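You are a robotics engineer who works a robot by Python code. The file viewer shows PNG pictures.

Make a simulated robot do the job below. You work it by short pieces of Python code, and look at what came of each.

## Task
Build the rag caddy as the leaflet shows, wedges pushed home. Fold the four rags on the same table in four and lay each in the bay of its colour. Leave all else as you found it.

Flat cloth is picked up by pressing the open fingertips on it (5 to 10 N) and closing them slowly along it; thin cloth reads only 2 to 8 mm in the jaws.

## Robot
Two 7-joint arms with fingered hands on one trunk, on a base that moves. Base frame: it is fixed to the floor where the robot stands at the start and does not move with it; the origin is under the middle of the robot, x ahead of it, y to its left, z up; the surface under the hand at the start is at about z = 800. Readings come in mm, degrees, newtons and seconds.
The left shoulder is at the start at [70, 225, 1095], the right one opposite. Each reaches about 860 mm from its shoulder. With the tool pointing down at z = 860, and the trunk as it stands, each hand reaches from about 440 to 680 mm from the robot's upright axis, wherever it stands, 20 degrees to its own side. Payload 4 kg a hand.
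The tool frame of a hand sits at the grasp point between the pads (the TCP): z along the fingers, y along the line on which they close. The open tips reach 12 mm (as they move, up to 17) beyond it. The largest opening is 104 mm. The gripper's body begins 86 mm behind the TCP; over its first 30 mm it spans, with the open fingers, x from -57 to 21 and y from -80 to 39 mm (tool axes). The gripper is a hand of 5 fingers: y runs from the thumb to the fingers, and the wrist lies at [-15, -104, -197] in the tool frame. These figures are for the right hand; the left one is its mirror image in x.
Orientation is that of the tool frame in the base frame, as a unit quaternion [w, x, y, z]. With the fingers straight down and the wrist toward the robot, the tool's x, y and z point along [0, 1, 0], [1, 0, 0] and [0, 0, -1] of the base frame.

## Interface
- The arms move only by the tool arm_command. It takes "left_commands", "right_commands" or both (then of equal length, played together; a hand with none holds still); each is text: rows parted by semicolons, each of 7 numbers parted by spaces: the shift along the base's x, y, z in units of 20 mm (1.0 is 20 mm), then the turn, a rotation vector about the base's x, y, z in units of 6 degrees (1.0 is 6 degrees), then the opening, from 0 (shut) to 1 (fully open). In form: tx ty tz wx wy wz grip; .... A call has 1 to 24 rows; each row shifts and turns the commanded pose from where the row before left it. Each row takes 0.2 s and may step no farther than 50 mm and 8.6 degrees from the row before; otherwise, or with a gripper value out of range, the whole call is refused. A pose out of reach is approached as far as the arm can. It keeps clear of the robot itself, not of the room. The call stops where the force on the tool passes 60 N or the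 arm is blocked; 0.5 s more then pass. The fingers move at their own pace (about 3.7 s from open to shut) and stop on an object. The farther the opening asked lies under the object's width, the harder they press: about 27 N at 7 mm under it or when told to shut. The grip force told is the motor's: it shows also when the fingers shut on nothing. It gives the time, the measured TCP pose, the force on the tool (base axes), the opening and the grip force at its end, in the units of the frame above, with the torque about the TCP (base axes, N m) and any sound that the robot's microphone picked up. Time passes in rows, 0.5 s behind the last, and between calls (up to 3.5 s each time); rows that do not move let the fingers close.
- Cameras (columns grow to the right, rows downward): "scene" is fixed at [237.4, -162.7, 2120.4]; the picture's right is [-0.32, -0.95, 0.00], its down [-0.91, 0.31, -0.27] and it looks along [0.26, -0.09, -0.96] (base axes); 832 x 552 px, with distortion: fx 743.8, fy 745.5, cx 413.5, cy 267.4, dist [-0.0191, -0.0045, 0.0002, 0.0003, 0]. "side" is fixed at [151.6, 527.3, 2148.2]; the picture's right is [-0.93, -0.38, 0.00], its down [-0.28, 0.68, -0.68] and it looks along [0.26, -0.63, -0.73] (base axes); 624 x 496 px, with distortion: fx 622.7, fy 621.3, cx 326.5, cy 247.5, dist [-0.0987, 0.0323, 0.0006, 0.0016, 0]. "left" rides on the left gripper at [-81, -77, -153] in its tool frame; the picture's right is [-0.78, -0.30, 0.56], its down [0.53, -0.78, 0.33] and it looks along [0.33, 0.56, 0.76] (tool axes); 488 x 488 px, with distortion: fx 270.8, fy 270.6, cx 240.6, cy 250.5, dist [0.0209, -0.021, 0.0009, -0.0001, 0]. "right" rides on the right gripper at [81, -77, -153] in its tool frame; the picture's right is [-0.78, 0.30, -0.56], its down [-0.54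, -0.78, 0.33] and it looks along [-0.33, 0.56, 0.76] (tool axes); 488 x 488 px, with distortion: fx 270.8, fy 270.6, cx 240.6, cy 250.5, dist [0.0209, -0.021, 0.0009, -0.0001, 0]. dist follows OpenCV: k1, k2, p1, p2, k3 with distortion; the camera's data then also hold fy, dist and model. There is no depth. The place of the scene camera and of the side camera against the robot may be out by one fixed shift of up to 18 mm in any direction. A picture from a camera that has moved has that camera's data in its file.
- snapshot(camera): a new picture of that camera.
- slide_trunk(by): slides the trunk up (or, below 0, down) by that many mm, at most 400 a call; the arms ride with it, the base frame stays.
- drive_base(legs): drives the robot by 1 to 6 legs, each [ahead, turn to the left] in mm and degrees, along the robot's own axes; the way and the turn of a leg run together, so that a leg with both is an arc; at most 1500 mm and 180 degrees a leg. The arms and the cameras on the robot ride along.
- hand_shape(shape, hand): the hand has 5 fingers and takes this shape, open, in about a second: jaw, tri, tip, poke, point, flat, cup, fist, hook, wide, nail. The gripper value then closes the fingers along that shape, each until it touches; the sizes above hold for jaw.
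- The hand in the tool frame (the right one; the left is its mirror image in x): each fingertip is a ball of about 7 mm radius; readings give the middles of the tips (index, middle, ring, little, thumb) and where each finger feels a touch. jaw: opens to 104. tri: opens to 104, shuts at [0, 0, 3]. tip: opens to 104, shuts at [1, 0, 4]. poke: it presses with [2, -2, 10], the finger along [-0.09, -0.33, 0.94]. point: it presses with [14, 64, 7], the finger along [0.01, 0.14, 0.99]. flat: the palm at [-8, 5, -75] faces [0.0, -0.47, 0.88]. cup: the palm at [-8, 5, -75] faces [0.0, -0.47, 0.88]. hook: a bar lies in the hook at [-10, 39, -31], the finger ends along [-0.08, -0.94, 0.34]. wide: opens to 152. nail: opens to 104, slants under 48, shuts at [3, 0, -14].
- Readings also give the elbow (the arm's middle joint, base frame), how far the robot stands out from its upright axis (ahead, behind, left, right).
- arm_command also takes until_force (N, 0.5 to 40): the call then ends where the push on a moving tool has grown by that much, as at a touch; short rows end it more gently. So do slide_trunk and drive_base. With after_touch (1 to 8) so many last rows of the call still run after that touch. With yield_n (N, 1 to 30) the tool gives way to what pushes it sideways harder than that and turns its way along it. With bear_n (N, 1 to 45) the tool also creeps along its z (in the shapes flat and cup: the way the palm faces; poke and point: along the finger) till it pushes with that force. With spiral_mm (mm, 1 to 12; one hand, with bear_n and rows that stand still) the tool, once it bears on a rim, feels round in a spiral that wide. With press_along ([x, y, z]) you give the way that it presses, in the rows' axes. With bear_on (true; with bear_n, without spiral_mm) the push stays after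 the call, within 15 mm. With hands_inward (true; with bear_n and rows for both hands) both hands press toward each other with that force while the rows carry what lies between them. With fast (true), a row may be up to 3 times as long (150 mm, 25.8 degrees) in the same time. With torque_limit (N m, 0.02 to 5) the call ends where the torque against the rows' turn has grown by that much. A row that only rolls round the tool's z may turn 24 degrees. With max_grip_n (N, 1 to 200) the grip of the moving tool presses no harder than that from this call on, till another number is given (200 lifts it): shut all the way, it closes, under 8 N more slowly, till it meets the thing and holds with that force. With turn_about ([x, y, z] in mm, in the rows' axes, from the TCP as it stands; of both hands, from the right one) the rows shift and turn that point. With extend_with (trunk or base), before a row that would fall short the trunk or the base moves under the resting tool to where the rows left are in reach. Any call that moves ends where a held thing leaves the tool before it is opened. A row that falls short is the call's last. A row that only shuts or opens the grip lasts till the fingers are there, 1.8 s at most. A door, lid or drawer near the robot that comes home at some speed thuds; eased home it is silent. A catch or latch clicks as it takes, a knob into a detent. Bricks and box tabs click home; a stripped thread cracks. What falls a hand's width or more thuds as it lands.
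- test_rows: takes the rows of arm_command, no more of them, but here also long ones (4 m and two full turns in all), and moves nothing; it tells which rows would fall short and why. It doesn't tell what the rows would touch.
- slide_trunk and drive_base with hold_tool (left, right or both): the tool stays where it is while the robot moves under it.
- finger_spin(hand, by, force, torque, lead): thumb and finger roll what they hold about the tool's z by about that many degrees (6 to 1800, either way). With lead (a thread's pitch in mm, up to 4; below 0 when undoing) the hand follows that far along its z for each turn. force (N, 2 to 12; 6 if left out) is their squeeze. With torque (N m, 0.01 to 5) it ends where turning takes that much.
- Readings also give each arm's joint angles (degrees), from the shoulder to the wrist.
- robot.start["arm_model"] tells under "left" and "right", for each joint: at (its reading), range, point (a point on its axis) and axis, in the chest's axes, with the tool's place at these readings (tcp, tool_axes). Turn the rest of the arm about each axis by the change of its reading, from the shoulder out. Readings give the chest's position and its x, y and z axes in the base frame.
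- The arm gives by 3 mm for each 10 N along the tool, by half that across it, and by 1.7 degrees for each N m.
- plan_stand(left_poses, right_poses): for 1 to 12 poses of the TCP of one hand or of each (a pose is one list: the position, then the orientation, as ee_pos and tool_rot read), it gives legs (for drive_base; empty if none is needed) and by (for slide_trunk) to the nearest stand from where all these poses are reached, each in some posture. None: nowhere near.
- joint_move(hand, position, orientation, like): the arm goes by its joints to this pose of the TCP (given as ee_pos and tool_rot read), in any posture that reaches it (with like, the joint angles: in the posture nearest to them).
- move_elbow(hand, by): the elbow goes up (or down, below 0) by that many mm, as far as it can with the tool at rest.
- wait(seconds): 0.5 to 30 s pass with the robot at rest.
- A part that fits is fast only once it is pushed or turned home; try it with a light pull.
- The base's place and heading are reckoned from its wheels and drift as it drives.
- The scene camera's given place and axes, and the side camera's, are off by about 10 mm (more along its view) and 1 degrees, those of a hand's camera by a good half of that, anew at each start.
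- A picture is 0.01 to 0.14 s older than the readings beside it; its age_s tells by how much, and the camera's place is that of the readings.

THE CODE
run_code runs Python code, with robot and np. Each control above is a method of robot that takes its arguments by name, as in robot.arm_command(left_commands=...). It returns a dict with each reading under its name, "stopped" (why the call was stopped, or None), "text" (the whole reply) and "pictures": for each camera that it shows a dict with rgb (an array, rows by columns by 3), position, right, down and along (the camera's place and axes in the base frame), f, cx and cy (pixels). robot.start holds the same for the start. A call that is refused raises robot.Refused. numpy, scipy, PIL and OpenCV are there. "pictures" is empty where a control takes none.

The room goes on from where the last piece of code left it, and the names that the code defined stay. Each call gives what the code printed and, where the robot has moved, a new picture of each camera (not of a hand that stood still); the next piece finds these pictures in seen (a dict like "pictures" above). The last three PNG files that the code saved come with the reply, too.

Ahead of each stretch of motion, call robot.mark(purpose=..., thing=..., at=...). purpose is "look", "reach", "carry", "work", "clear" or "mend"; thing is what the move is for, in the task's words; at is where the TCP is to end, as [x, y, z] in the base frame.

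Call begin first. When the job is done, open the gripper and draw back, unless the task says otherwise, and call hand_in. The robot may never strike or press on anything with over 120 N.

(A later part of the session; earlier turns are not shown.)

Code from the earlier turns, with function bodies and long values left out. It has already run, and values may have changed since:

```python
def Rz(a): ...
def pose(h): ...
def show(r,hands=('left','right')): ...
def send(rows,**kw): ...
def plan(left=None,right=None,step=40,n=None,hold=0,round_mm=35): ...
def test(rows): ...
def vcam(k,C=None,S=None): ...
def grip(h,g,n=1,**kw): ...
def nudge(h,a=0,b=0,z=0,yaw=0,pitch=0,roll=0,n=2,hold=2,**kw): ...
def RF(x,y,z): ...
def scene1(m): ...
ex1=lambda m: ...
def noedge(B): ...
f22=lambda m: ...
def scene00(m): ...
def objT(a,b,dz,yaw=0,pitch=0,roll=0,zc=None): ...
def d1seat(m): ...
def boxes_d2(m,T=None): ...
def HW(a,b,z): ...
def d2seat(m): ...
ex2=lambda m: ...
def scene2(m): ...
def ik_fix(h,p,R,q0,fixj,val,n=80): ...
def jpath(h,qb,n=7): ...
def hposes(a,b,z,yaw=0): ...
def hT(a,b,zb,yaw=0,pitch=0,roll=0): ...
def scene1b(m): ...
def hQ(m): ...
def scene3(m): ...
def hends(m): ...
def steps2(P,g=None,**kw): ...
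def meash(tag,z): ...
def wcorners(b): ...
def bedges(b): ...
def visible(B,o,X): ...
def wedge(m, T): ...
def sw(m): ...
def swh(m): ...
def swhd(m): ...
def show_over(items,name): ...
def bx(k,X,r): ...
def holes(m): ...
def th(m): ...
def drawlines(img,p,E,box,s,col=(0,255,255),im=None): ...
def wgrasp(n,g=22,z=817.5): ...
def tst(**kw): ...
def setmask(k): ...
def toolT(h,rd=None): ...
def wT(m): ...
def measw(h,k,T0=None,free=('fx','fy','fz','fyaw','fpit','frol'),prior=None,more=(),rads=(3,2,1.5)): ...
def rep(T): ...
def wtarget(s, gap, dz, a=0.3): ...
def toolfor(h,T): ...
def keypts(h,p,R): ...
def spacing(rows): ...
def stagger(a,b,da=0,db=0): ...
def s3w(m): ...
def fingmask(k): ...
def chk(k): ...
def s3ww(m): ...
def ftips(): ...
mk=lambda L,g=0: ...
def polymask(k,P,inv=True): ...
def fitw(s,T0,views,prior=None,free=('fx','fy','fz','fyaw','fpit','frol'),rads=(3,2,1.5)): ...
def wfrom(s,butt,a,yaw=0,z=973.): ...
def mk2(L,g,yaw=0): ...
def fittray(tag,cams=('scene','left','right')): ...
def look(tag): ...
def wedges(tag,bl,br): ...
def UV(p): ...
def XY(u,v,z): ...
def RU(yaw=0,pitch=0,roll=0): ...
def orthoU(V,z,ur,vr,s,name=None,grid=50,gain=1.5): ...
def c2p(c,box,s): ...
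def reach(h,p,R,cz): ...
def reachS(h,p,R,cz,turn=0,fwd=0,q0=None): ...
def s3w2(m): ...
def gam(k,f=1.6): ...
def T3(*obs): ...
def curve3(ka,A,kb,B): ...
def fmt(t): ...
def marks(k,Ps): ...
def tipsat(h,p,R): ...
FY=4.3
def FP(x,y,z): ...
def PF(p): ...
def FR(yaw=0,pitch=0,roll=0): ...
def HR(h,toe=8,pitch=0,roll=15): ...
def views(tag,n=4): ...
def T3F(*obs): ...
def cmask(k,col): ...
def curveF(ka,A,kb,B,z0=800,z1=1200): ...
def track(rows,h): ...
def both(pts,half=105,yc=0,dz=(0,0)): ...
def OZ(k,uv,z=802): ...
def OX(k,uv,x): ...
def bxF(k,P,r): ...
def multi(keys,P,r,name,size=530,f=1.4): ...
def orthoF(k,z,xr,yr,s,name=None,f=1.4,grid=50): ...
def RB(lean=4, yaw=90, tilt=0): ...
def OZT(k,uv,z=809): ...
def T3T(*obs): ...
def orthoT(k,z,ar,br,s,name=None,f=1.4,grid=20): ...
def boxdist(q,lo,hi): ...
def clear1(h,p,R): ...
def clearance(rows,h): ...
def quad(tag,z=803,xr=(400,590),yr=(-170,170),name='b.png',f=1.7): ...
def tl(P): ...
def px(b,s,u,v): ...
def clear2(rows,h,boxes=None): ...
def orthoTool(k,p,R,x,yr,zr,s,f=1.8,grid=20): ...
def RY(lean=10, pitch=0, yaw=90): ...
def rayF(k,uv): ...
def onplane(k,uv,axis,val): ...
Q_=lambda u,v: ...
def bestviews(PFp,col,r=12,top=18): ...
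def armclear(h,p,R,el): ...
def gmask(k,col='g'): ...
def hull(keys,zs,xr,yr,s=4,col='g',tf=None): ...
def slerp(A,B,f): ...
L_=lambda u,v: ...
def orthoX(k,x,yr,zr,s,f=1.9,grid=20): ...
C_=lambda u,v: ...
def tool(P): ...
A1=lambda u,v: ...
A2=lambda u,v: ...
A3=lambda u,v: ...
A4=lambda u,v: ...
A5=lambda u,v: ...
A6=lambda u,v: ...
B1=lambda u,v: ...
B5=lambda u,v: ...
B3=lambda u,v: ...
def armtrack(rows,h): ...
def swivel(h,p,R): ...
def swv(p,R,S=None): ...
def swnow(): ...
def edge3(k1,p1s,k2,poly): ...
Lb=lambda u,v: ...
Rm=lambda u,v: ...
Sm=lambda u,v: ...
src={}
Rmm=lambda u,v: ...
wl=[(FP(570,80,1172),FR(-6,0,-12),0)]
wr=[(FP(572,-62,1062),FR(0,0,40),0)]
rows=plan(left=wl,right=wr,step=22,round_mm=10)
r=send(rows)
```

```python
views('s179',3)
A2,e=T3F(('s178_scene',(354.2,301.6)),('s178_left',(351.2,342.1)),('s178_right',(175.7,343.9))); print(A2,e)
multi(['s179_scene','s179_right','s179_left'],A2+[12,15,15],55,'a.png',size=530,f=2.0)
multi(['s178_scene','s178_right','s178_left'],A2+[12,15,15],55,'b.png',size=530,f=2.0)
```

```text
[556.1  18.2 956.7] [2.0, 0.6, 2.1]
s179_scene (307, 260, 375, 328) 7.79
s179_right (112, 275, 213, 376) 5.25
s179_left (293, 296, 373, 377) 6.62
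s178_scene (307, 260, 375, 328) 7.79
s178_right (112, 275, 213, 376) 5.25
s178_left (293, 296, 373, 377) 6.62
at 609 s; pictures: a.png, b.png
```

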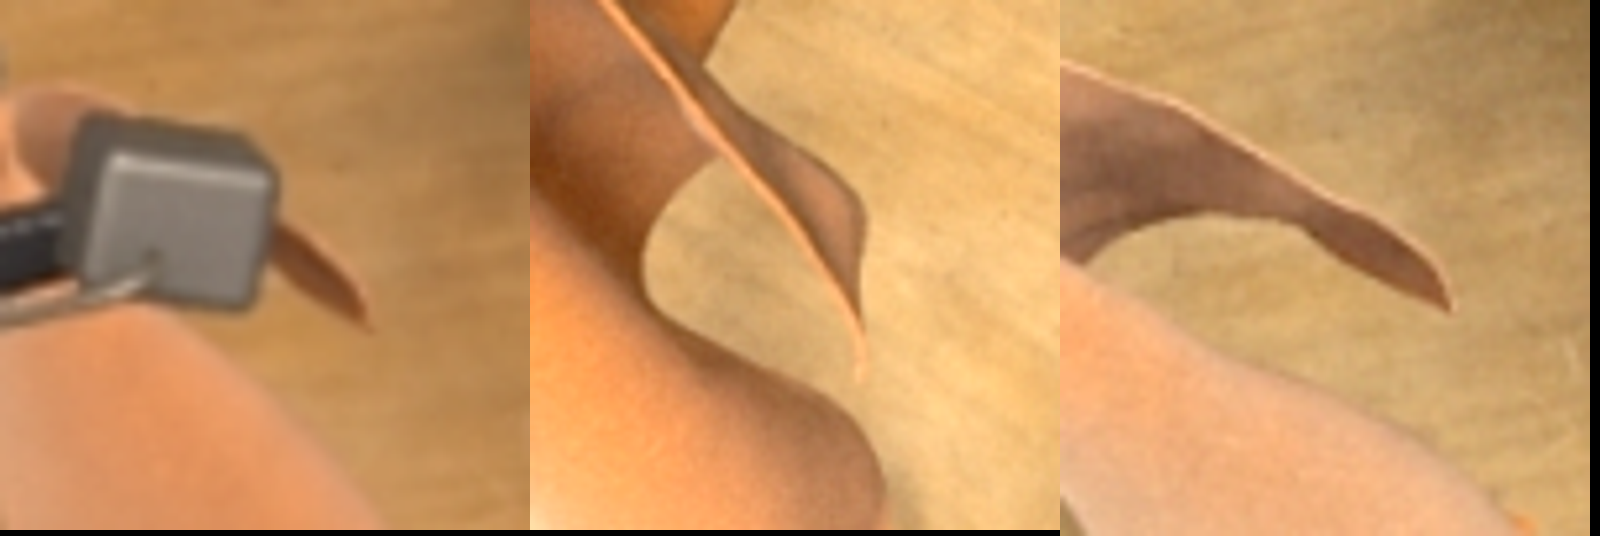

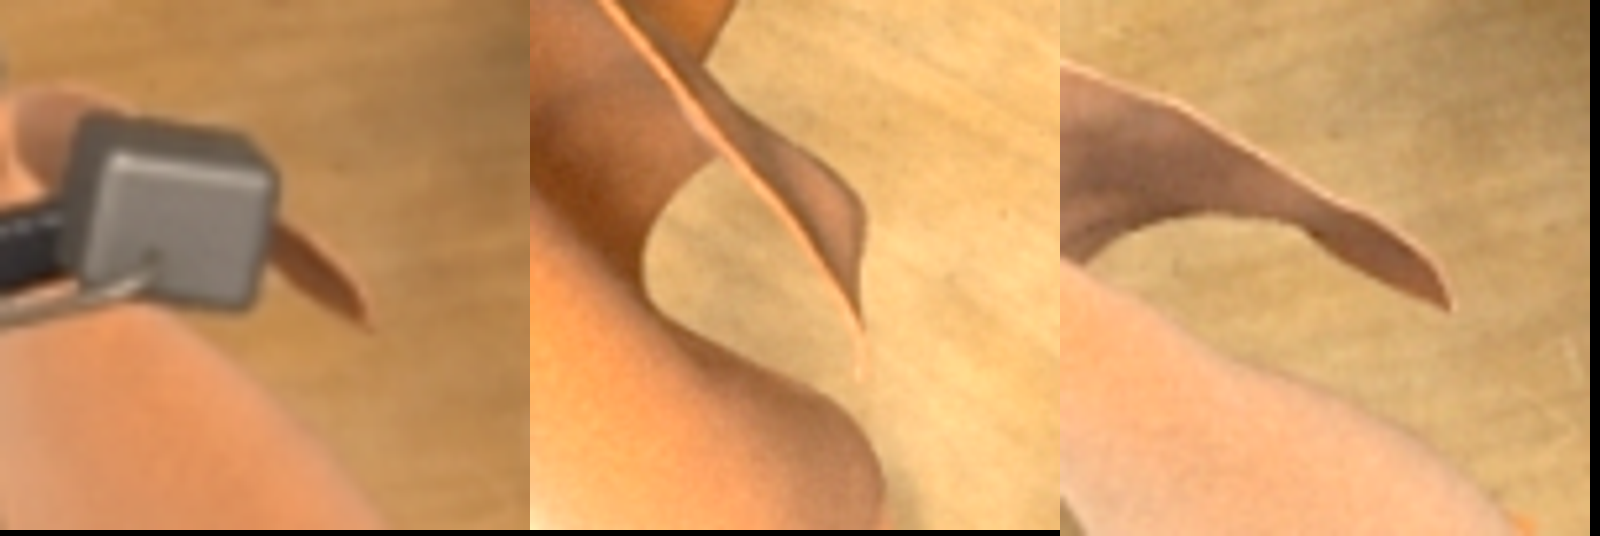

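```python
cS=lambda u,v:(307+u/7.79-0.44,260+v/7.79-0.44)
cR=lambda u,v:(112+(u-530)/5.25-0.4,275+v/5.25-0.4)
cL=lambda u,v:(293+(u-1060)/6.62-0.42,296+v/6.62-0.42)
print('tip',T3F(('s179_right',cR(858,384)),('s179_left',cL(1455,316))),T3F(('s179_right',cR(858,384)),('s179_scene',cS(374,333))),T3F(('s179_right',cR(858,384)),('s179_left',cL(1455,316)),('s179_scene',cS(374,333))))
upL=[cL(*q) for q in [(1455,316),(1450,285),(1432,255),(1400,228),(1345,205),(1270,160),(1180,105),(1065,62)]]
loL=[cL(*q) for q in [(1455,316),(1400,290),(1345,262),(1305,232),(1240,214),(1160,222),(1100,255)]]
for o in edge3('s179_right',[cR(*q) for q in [(860,340),(845,305),(815,255),(770,195),(720,140),(660,65)]],'s179_left',upL): print('up',o)
for o in edge3('s179_right',[cR(*q) for q in [(863,340),(858,290),(865,225),(850,185),(800,148),(740,108)]],'s179_left',loL): print('lo',o)
for k in ['s179_left','s179_right','s179_scene']: print(k,PF(vcam(k)['position']).round())
```

```text
tip (array([553.9,  17.5, 958.8]), [0.0, 0.0]) (array([553.8,  18.6, 955.8]), [0.7, 0.7]) (array([553.7,  18. , 957.2]), [0.5, 0.7, 1.1])
up (array([558.7,  15.7, 971.5]), [0.0, 0.0], array([350.6, 337.1]))
up (array([561. ,  16.4, 983.1]), [0.0, 0.0], array([348.3, 333.7]))
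up (array([564. ,  19.3, 997.6]), [0.0, 0.0], array([343.7, 329.9]))
up (array([ 567.3,   24.8, 1012. ]), [0.0, 0.0], array([336.5, 326.9]))
up (array([ 568.2,   28.1, 1029.1]), [0.0, 0.0], array([331.7, 324.2]))
up (array([ 570.5,   32.4, 1047.7]), [0.0, 0.0], array([324.7, 320. ]))
lo (array([563.2,  22.8, 952.7]), [0.0, 0.0], array([344.2, 339.5]))
lo (array([572.5,  28.7, 951.9]), [0.0, 0.0], array([335.9, 335.3]))
lo (array([588. ,  36.9, 944.4]), [0.0, 0.0], array([324.5, 329.2]))
lo (array([600.4,  51.1, 929.8]), [0.0, 0.0], array([312.3, 328.7]))
lo (array([597.5,  55.6, 951.6]), [0.5, 0.5], array([308.1, 329.1]))
lo (array([589.8,  54.5, 983.8]), [1.3, 1.3], array([307.7, 329.1]))
s179_left [ 493.   39. 1335.]
s179_right [ 499.  -91. 1231.]
s179_scene [ 256.   29. 2127.]
at 609 s; pictures: none, as the robot has not moved
```

```python
Ap=np.array([553.8,17.8,958.0]); e_up=np.array([0.27,-0.03,0.96]); e_lo=np.array([0.82,0.47,-0.32])
RR=FR(-33,4,72); RRf=Rz(-FY)@RR; print(RRf.round(2))
Pc=Ap+12*e_lo+16*e_up; tcp=Pc-4*RRf[:,2]-2*RRf[:,1]; print(Pc,tcp)
for q in [Ap,Ap+10*e_up,Ap+30*e_up,Ap+20*e_lo,Ap+20*e_lo+25*e_up]: print((RRf.T@(q-tcp)).round(1))
stg=tcp-42*RRf[:,2]
wr=[(FP(*(tcp-75*RRf[:,2]+[12,0,12])),FR(-24,3,64),0.25),(FP(*stg),RR,0.25)]
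rows=plan(right=wr,step=22,round_mm=20); print(len(rows['right']),test(rows)[:300]); print(spacing(rows),min(clear2(rows,'right')))
rows2=plan(right=wr+[(FP(*tcp),RR,0.25)],step=22,round_mm=20); print(len(rows2['right']),test(rows2)[:100]); print(spacing(rows2))
```

```text
[[ 0.2  0.8  0.5]
 [ 0.2 -0.5  0.8]
 [ 0.9 -0.1 -0.3]]
[568.   23.  969.5] [564.3  20.8 970.9]
[-15.3  -6.2  -3.7]
[-5.6 -4.5 -5.6]
[13.7 -1.  -9.3]
[-15.6   2.8  14.1]
[8.6 7.2 9.4]
14 every row is in reach
right fingertips at the last pose, as now bent (base frame): [[543.0, -187.0, 989.0], [540.0, -191.0, 972.0], [486.0, -231.0, 977.0], [479.0, -239.0, 968.0], [504.0, -169.0, 984.0]]
[179, 182, 184, 187, 189, 192, 196, 199, 203, 206, 207, 208, 210, 211] (95, 13, 11)
15 every row is in reach
right fingertips at the last pose, as now bent (base frame): [[562.0, -151.0, 
[179, 182, 185, 187, 190, 194, 197, 201, 205, 207, 208, 210, 209, 199, 192]
at 609 s; pictures: scene, side
```

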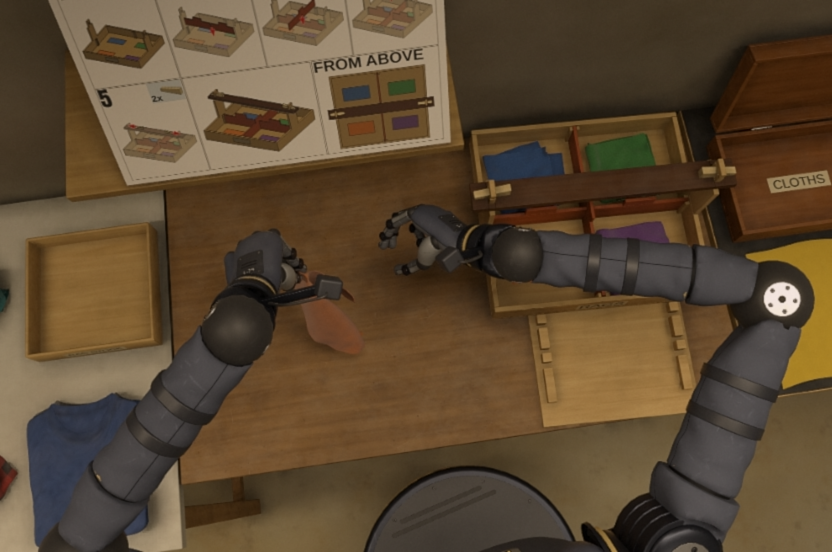

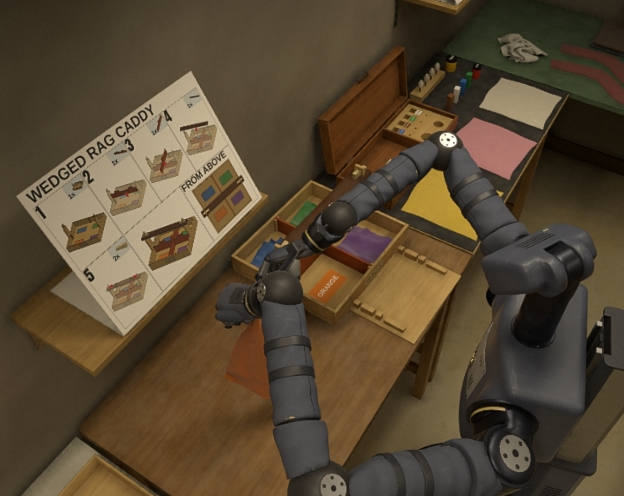

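```python
tcp=tcp+2*RRf[:,2]
robot.mark(purpose="mend",thing="orange rag, take its corner anew",at=FP(*tcp).round().tolist())
rows2=plan(right=wr+[(FP(*tcp),RR,0.25)],step=22,round_mm=20)
r=send(rows2); show(r,['right'])
views('s180',2)
```

```text
t 613.0 stopped: None
  right [540.3, -144.3, 970.4] ypr [-28.9   4.   72.2] F [-2.1, 0.3, -1.0] M [-0.09, -0.16, -0.18] w 25.6 gf 0.0 q [ 59.  33. -80. 119.  -6. -66. 158.] el [323.0, -572.0, 1002.0]
  > right joints allow a turn about the tool's z of: [100.0, -240.0]
  > stops so far: 1, the hardest at 83 N
at 615 s; pictures: scene, right, side
```

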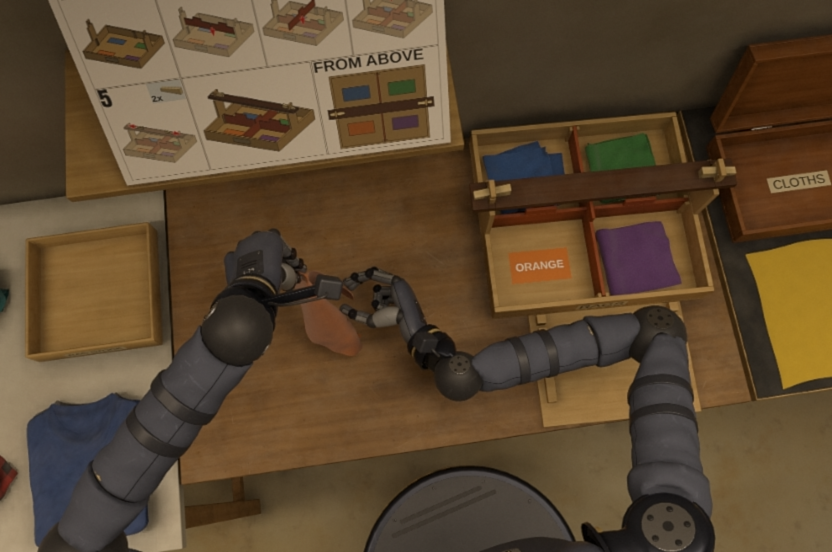

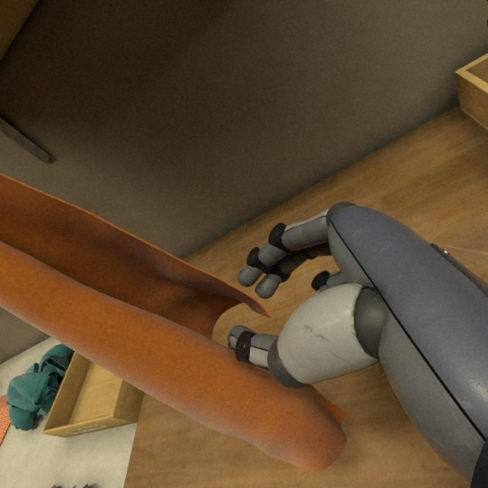

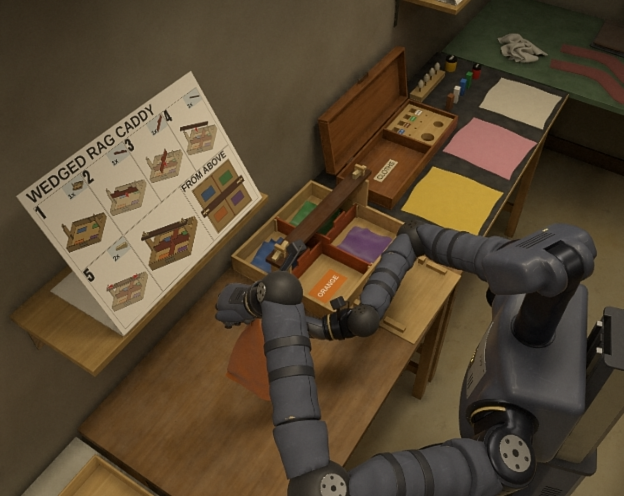

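```python
views('s181',3)
multi(['s181_scene','s181_right','s181_left'],Pc,55,'a.png',size=530,f=2.0)
```

```text
s181_scene (313, 259, 381, 326) 7.79
s181_right (170, 224, 328, 382) 3.35
s181_left (300, 293, 380, 373) 6.62
at 615 s; pictures: a.png
```

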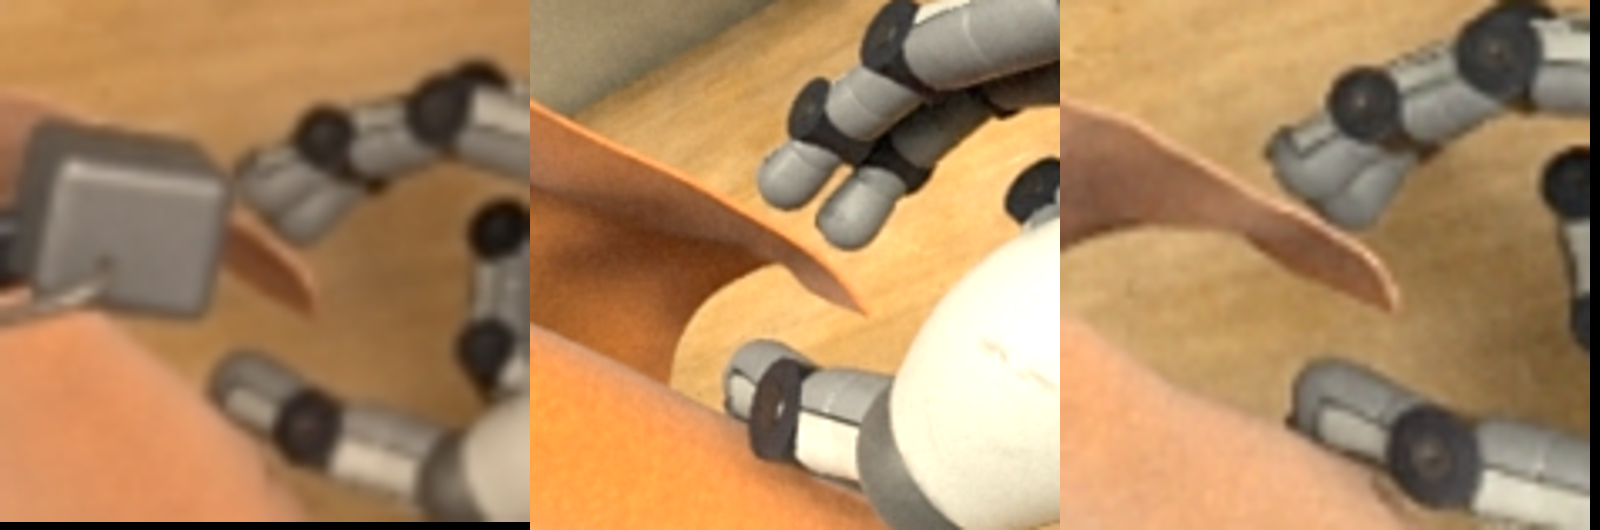

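```python
robot.mark(purpose="work",thing="orange rag, pinch its corner",at=FP(*tcp).round().tolist())
r=grip('right',0,2)
views('s182',3)
multi(['s182_scene','s182_right','s182_left'],Pc,55,'a.png',size=530,f=2.0)
pl,Rl0=pose('left'); pr,Rr0=pose('right')
m0=(PF(pl)+PF(pr))/2; m1=np.array([605,10,1078.]); d0=PF(pl)-PF(pr); l0=np.linalg.norm(d0); d0/=l0; d1=np.array([0,1.,0]); om=np.arccos(d0@d1); print(l0)
wl=[];wr=[]
for f in (0.25,0.5,0.75,1):
    m=m0+(m1-m0)*f; dd=(np.sin((1-f)*om)*d0+np.sin(f*om)*d1)/np.sin(om)*(l0+(206-l0)*f**0.5)/2
    wl.append((FP(*(m+dd)),slerp(Rl0,HR('left'),f),0)); wr.append((FP(*(m-dd)),slerp(Rr0,HR('right'),f),0))
rows=plan(left=wl,right=wr,step=30,round_mm=10)
print(len(rows['left']),test(rows)[:60],spacing(rows),min(clear2(rows,'right')),min(clear2(rows,'left')))
print(np.round(np.linalg.norm(track(rows,'left')-track(rows,'right'),axis=1)))
```

```text
t 616.6 stopped: None
  right [540.2, -144.4, 970.4] ypr [-28.9   4.   72.2] F [-2.0, 0.3, -1.1] M [-0.08, -0.17, -0.16] w 0.0 gf 27.2 q [ 59.  33. -80. 119.  -6. -66. 158.] el [323.0, -572.0, 1002.0]
  > left_mean force: [-2.25, -2.39, -1.48]
  > right_mean force: [-2.03, 0.33, -1.03]
  > right joints allow a turn about the tool's z of: [100.0, -240.0]
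  > stops so far: 1, the hardest at 83 N
  tips [[8.7, 3.4, 3.4], [-8.0, 1.8, 5.4], [-25.3, -7.1, -56.5], [-36.4, -8.2, -61.8], [-0.1, -6.9, 4.0]]
s182_scene (313, 259, 381, 326) 7.79
s182_right (170, 224, 328, 382) 3.35
s182_left (300, 293, 380, 373) 6.62
208.92766690890892
15 every row is in reach
left fingertips at the last pose, as n [192, 194, 199, 204, 203, 203, 204, 198, 189, 182, 174, 165, 157, 153, 150] (40, 13, 11) (80, 12, 11)
[207. 205. 206. 206. 204. 204. 205. 203. 203. 204. 204. 203. 203. 205. 206.]
at 617 s; pictures: scene, right, side, a.png
```

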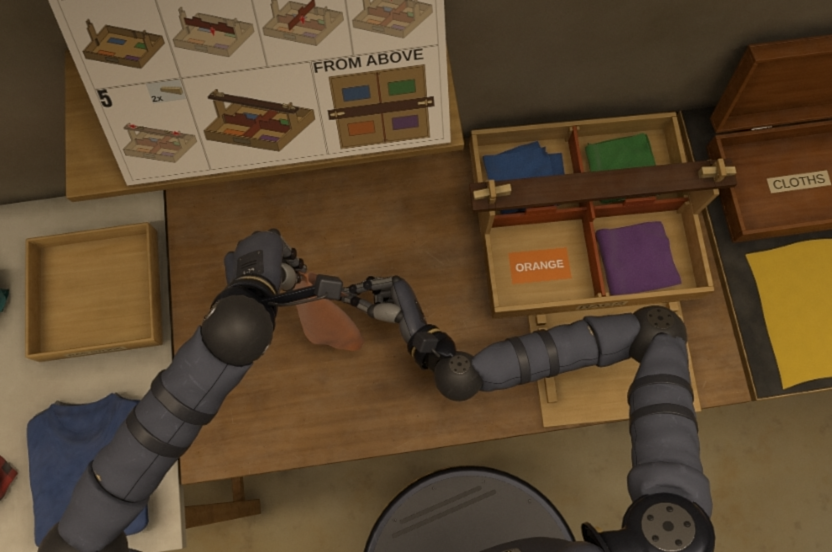

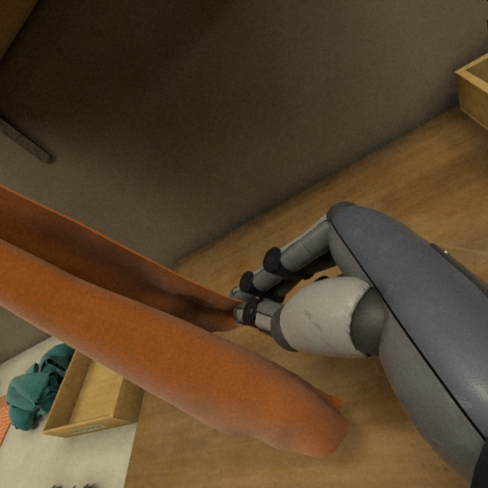

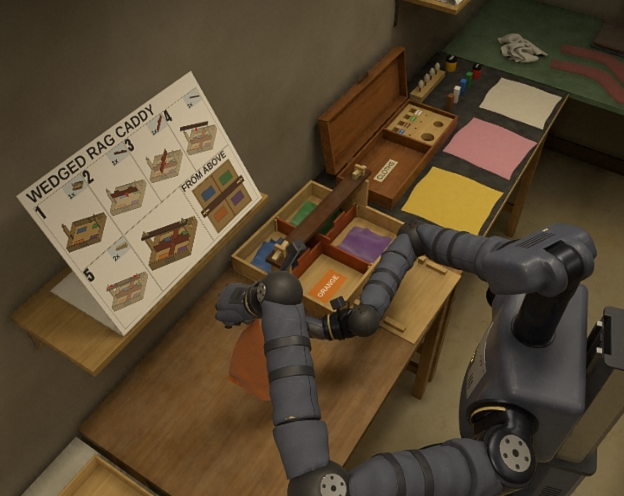

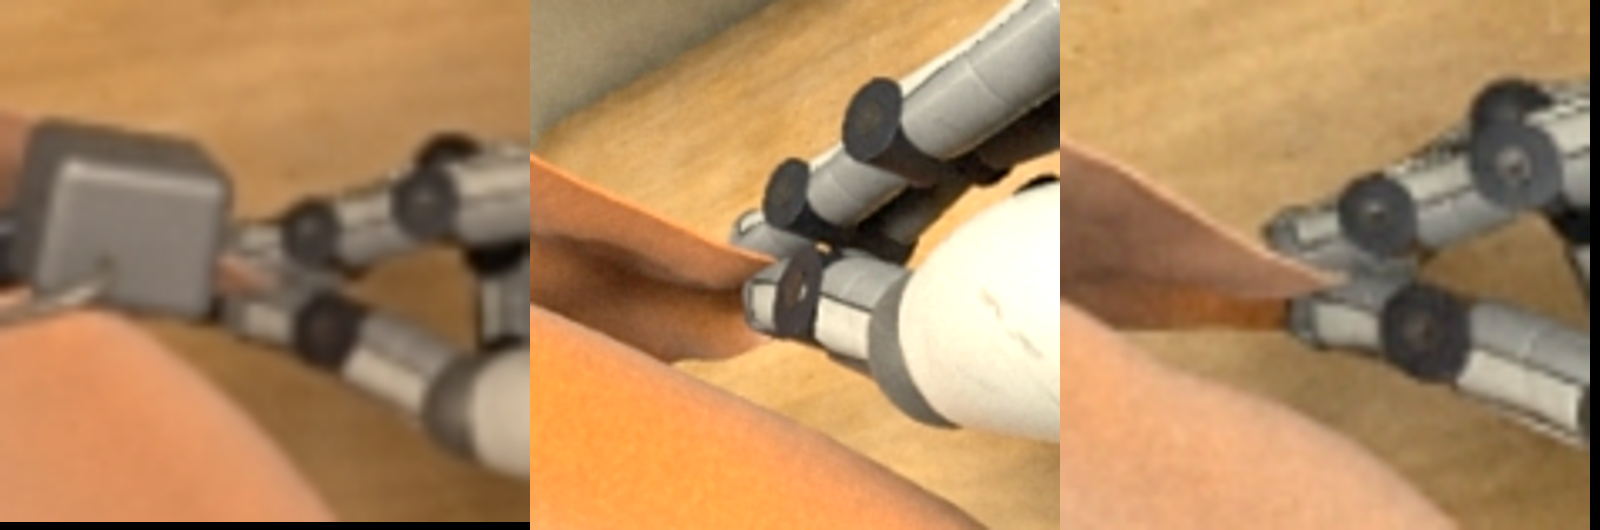

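```python
robot.mark(purpose="work",thing="orange rag, spread it by two corners",at=FP(605,10,1078).round().tolist())
r=send(rows); show(r)
views('s183',2)
```

```text
t 620.9 stopped: None
  left [573.6, -51.5, 1077.9] ypr [ -3.8   0.  -14.6] F [-0.6, -0.7, -0.1] M [0.0, 0.09, 0.22] w 0.0 gf 27.6 q [102.  42. -87.  96.  81. -66.  55.] el [268.0, 245.0, 1205.0]
  right [589.3, -257.5, 1077.5] ypr [11.9 -0.1 14.9] F [-1.1, -0.8, -3.1] M [0.2, -0.14, -0.03] w 0.0 gf 27.4 q [102.  39. -86.  96.  80. -66.  58.] el [339.0, -602.0, 1206.0]
  > left joints allow a turn about the tool's z of: [120.0, -130.0]
  > right joints allow a turn about the tool's z of: [120.0, -120.0]
  > stops so far: 1, the hardest at 83 N
at 622 s; pictures: scene, right, left, side
```

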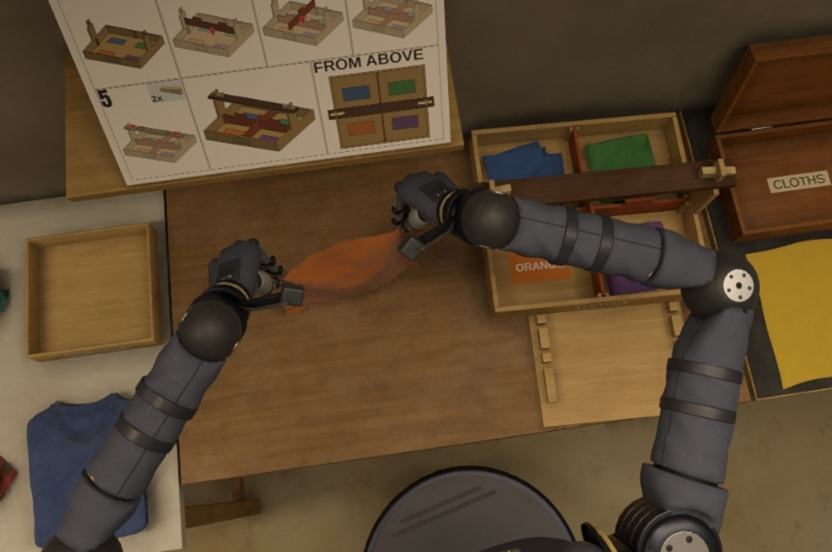

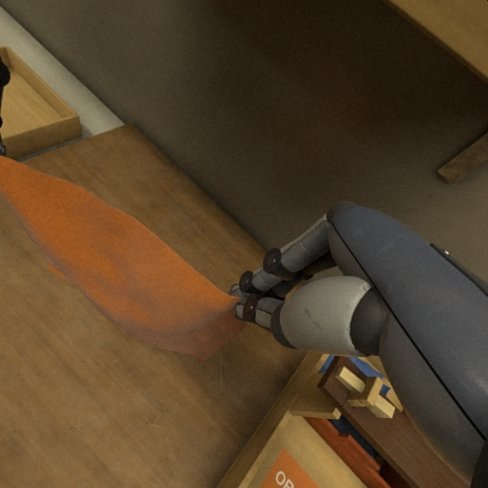

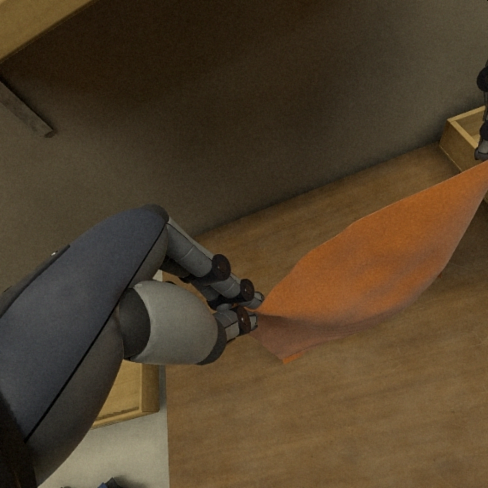

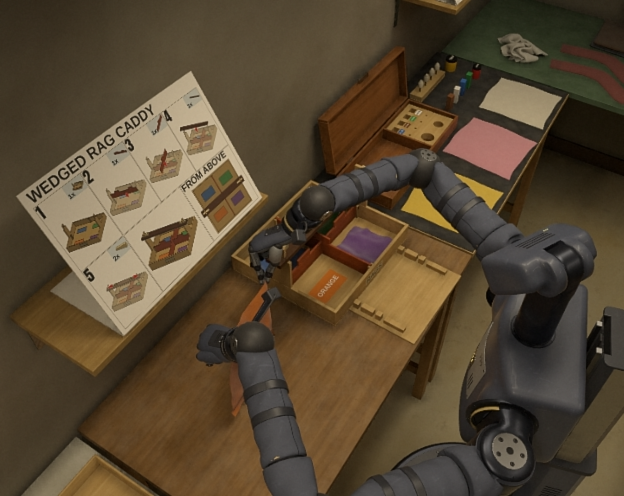

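```python
views('s184',3)
multi(['s184_scene','s184_side','s184_right','s184_left'],[605,10,960],190,'a.png',size=790,f=1.9)
```

```text
s184_scene (232, 155, 463, 386) 3.42
s184_side (170, 260, 334, 424) 4.82
s184_right (-49, 115, 292, 458) 2.32
s184_left (195, 119, 535, 459) 2.32
at 622 s; pictures: a.png
```

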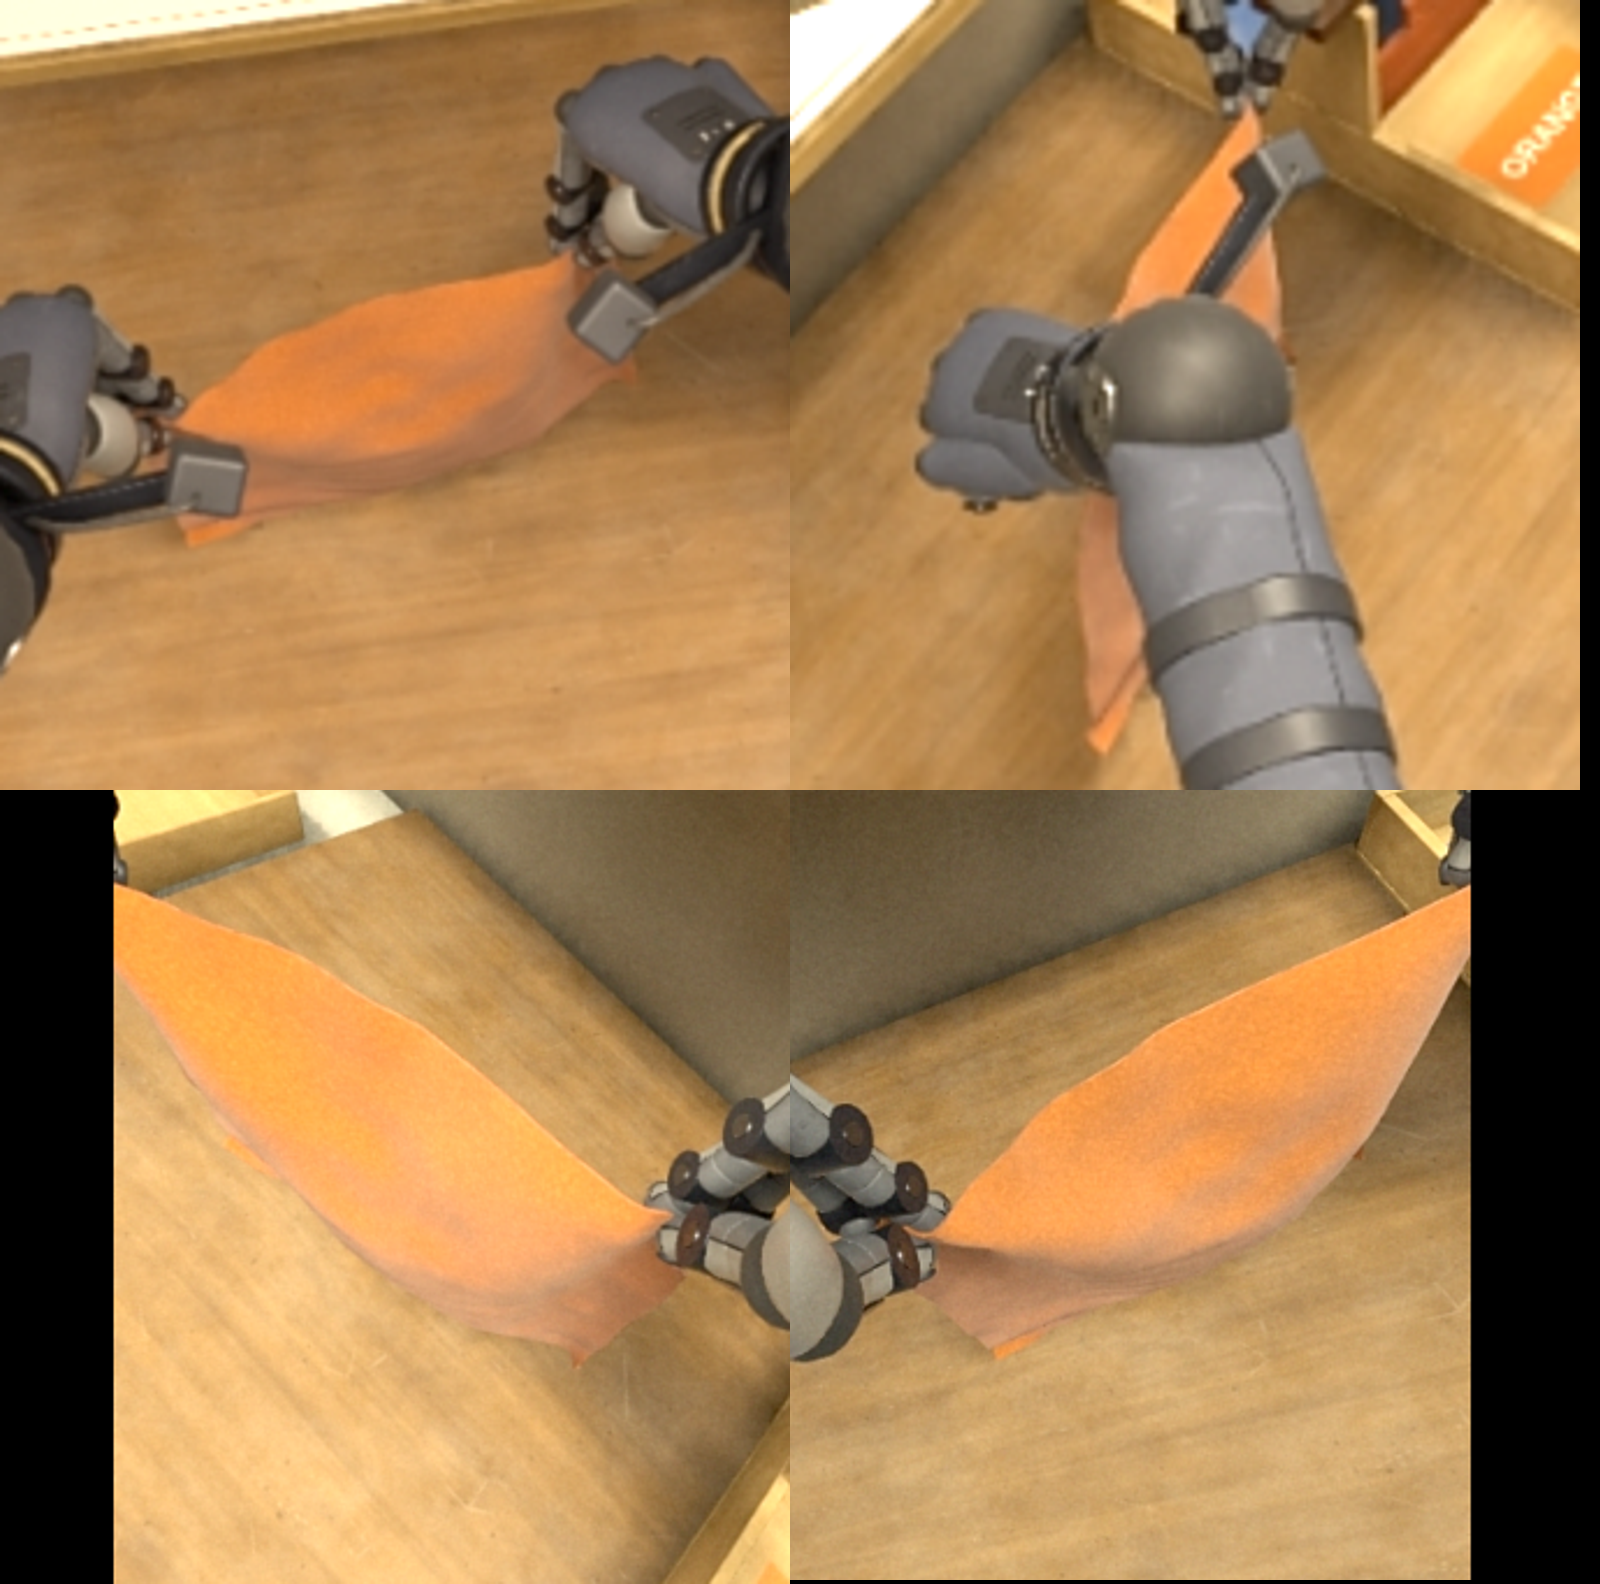

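```python
BL,e=T3F(('s184_scene',(287.1,314.5)),('s184_side',(234.3,416.2)),('s184_left',(283.8,363.4)),('s184_right',(47.6,265.9))); print(BL,e)
BR,e=T3F(('s184_scene',(417.2,266.3)),('s184_right',(199.3,363.3)),('s184_left',(440.3,278.1))); print(BR,e, np.linalg.norm(BL-BR))
print(PF(pose('left')[0]),PF(pose('right')[0]))
for i in range(294,306):
    if i in src and ('both(' in src[i] or 'go(' in src[i] or 'send(' in src[i]): print(i,'-----\n',src[i][:1300])
```

```text
[611.4 135.8 834.1] [2.6, 0.9, 2.2, 3.0]
[ 604.9 -112.5  827. ] [0.3, 1.6, 1.7] 248.4865187490058
[ 604.8  113.  1077.9] [ 605.   -93.6 1077.5]
294 -----
 
robot.mark(purpose="work",thing="green rag",at=[float(x) for x in np.round(wr[-1][0])])
r=send(rows); show(r)
views('s149',2); views('s149',8)
multi(['s149_right','s149_left','s149_side','s149_scene'],(605,10,970),190,'a.png',size=800,f=1.7)

297 -----
 
z0=1047
wl,wr=both([(603,z0,0),(585,z0-33,0),(538,z0-60,0),(445,z0-145,0)],half=102,yc=10,dz=(0,-15))
rows=plan(left=wl,right=wr,step=26,round_mm=30)
t=test(rows); print(len(rows['left']),t[:60],min(spacing(rows)),min(clear2(rows,'right')))
robot.mark(purpose="work",thing="green rag",at=[float(x) for x in np.round(wr[-1][0])])
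if t.startswith('every'):
    r=send(rows); show(r)
    views('s150',2); views('s150',6)
    quad('s150',z=802,xr=(410,630),yr=(-160,190))

298 -----
 
wl=[(FP(490,118,880),HR('left',8,8,15),0),(FP(530,124,845),HR('left',8,18,15),0),(FP(545,126,826),HR('left',8,20,15),0)]
wr=[(FP(492,-88,868),HR('right',8,-3,15),0),(FP(529,-83,840),HR('right',8,-6,13),0),(FP(542,-81,824),HR('right',8,-8,12),0)]
rows=plan(left=wl,right=wr,step=20,round_mm=24)
t=test(rows); print(len(rows['left']),t[:60],min(spacing(rows)),min(clear2(rows,'right')))
if t.startswith('every'):
    r=send(rows); show(r)
    views('s151',2); views('s151',6)
    quad('s151',z=804,xr=(430,630),yr=(-160,190))
    Image.fromarray(np.hstack([gam('s151_left',1.6),gam('s151_right',1.6)])).resize((1600,800),Image.LANCZOS).save('c.png')

299 -----
 
wl=[(FP(558,128,821),HR('left',8,22,15),0)]
wr=[(FP(533,-83,821),HR('right',8,-8,12),0)]
rows=plan(left=wl,right=wr,n=3); r=send(rows)
rows=plan(right=[(FP(540,-83,823),HR('right',8,-10,11),0.27)],n=6); r=send(rows); show(r)
views('s152',2); views('s152',8)
quad('s152',z=804,xr=(430,630),yr=(-160,190))
mosaic([(gam('s152_right',1.8),(140,240,320,420),4.4),(gam('s152_side',1.9),(265,330,325,390),13)],'a.png')

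300 -----
 
R=HR('right',8,-10,11)
wr=[(FP(560,-76,823),R,0.27),(FP(596,-76,826),R,0.27),(FP(618,-78,848),R,0.27)]
rows=plan(right=wr,step=14,round_mm=10)
robot.mark(purpose="work",thing="green rag",at=[float(x) for x in np.round(wr[-1][0])])
r=send(rows)
wl=[(FP(563,128,823),HR('left',8,22,15),0.26),(FP(570,129,832),HR('left',8,22,15),0.26)]
rows=plan(left=wl,n=6,round_mm=4)
robot.mark(purpose="clear",thing="green rag",at=[float(x) for x in np.round(wl[-1][0])])
r=send(rows); show(r)
views('s153',2); views('s153',8)
quad('s153',z=804,xr=(430,630),yr=(-160,190))
Image.fromarray(np.hstack([gam('s153_left',1.6),gam('s153_right',1.6)])).resize((1600,800),Image.LANCZOS).save('c.png')

301 -----
 
Rs=FR(92.5,0,0)
wr=[(FP(600,-55,872),FR(35,-6,6),0.44),(FP(535,15,858),FR(85,0,0),0.44),(FP(527,24,838),Rs,0.44),(FP(527,24,817),Rs,0.44)]
wl=[(FP(582,150,875),HR('left',8,12,14),0.26),(FP(610,235,915),HR('left',8,-8,10),0.26)]
rows=plan(left=wl,right=wr,step=44,round_mm=20)
t=test(rows); print(len(rows['right']),t[:50],spacing(rows))
robot.mark(purpose="reach",thing="green rag",at=[float(x) for x in np.round(wr[-1][0])])
if t.startswith('every') and min(spacing(rows))>110:
    r=send(rows); show(r)
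    views('s154',4)
    quad('s154',z=804,xr=(430,630),yr=(-160,190))

302 -----
 
robot.mark(purpose="work",thing="green rag",at=[float(x) for x in np.round(FP(527,24,950))])
r=send({'right':[[0]*6+[0.44]]*5+[[0]*6+[0]]*3},bear_n=9); show(r,['right']); print(r['right_fingertips'])
views('s155',4)
quad('s155',z=804,xr=(430,630),yr=(-160,190))

303 -----
 
r=go(right=[(FP(527,24,955),Rs,0)],step=20)
views('s156',2); views('s156',6)
multi(['s156_right','s156_side','s156_scene'],(527,24,890),130,'a.png',size=530,f=1.8)
mosaic([(gam('s156_scene',1.6),(670,90,790,250),5),(gam('s156_side',1.6),(320,120,440,220),8)],'b.png')
at 622 s; pictures: none, as the robot has not moved
```

```python
z0=1076
wl,wr=both([(603,z0,0),(585,z0-34,0),(538,z0-62,0),(443,z0-149,0)],half=105,yc=10,dz=(0,5))
rows=plan(left=wl,right=wr,step=26,round_mm=30)
t=test(rows); print(len(rows['left']),t[:60],min(spacing(rows)),min(clear2(rows,'right')))
robot.mark(purpose="work",thing="orange rag, first fold",at=[float(x) for x in np.round(wr[-1][0])])
if t.startswith('every'):
    r=send(rows); show(r)
    views('s185',2); views('s185',6)
    quad('s185',z=802,xr=(410,630),yr=(-160,190))
```

```text
10 every row is in reach
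left fingertips at the last pose, as n 154 (49, 13, 11)
t 624.0 stopped: None
  left [412.0, -61.3, 927.6] ypr [ -3.7   0.1 -15.2] F [-2.0, -1.8, 1.1] M [0.19, -0.08, 0.51] w 0.0 gf 27.2 q [ 89.  58. -96. 135.  50. -62.  85.] el [206.0, 302.0, 1142.0]
  right [428.0, -270.7, 931.9] ypr [12.4 -0.1 14.9] F [-1.4, -0.4, 0.0] M [0.2, 0.04, -0.02] w 0.0 gf 27.0 q [ 89.  53. -96. 134.  50. -65.  88.] el [296.0, -664.0, 1143.0]
  > left joints allow a turn about the tool's z of: [40.0, -100.0]
  > right joints allow a turn about the tool's z of: [100.0, -40.0]
  > stops so far: 1, the hardest at 83 N
at 624 s; pictures: scene, right, left, side, b.png
```

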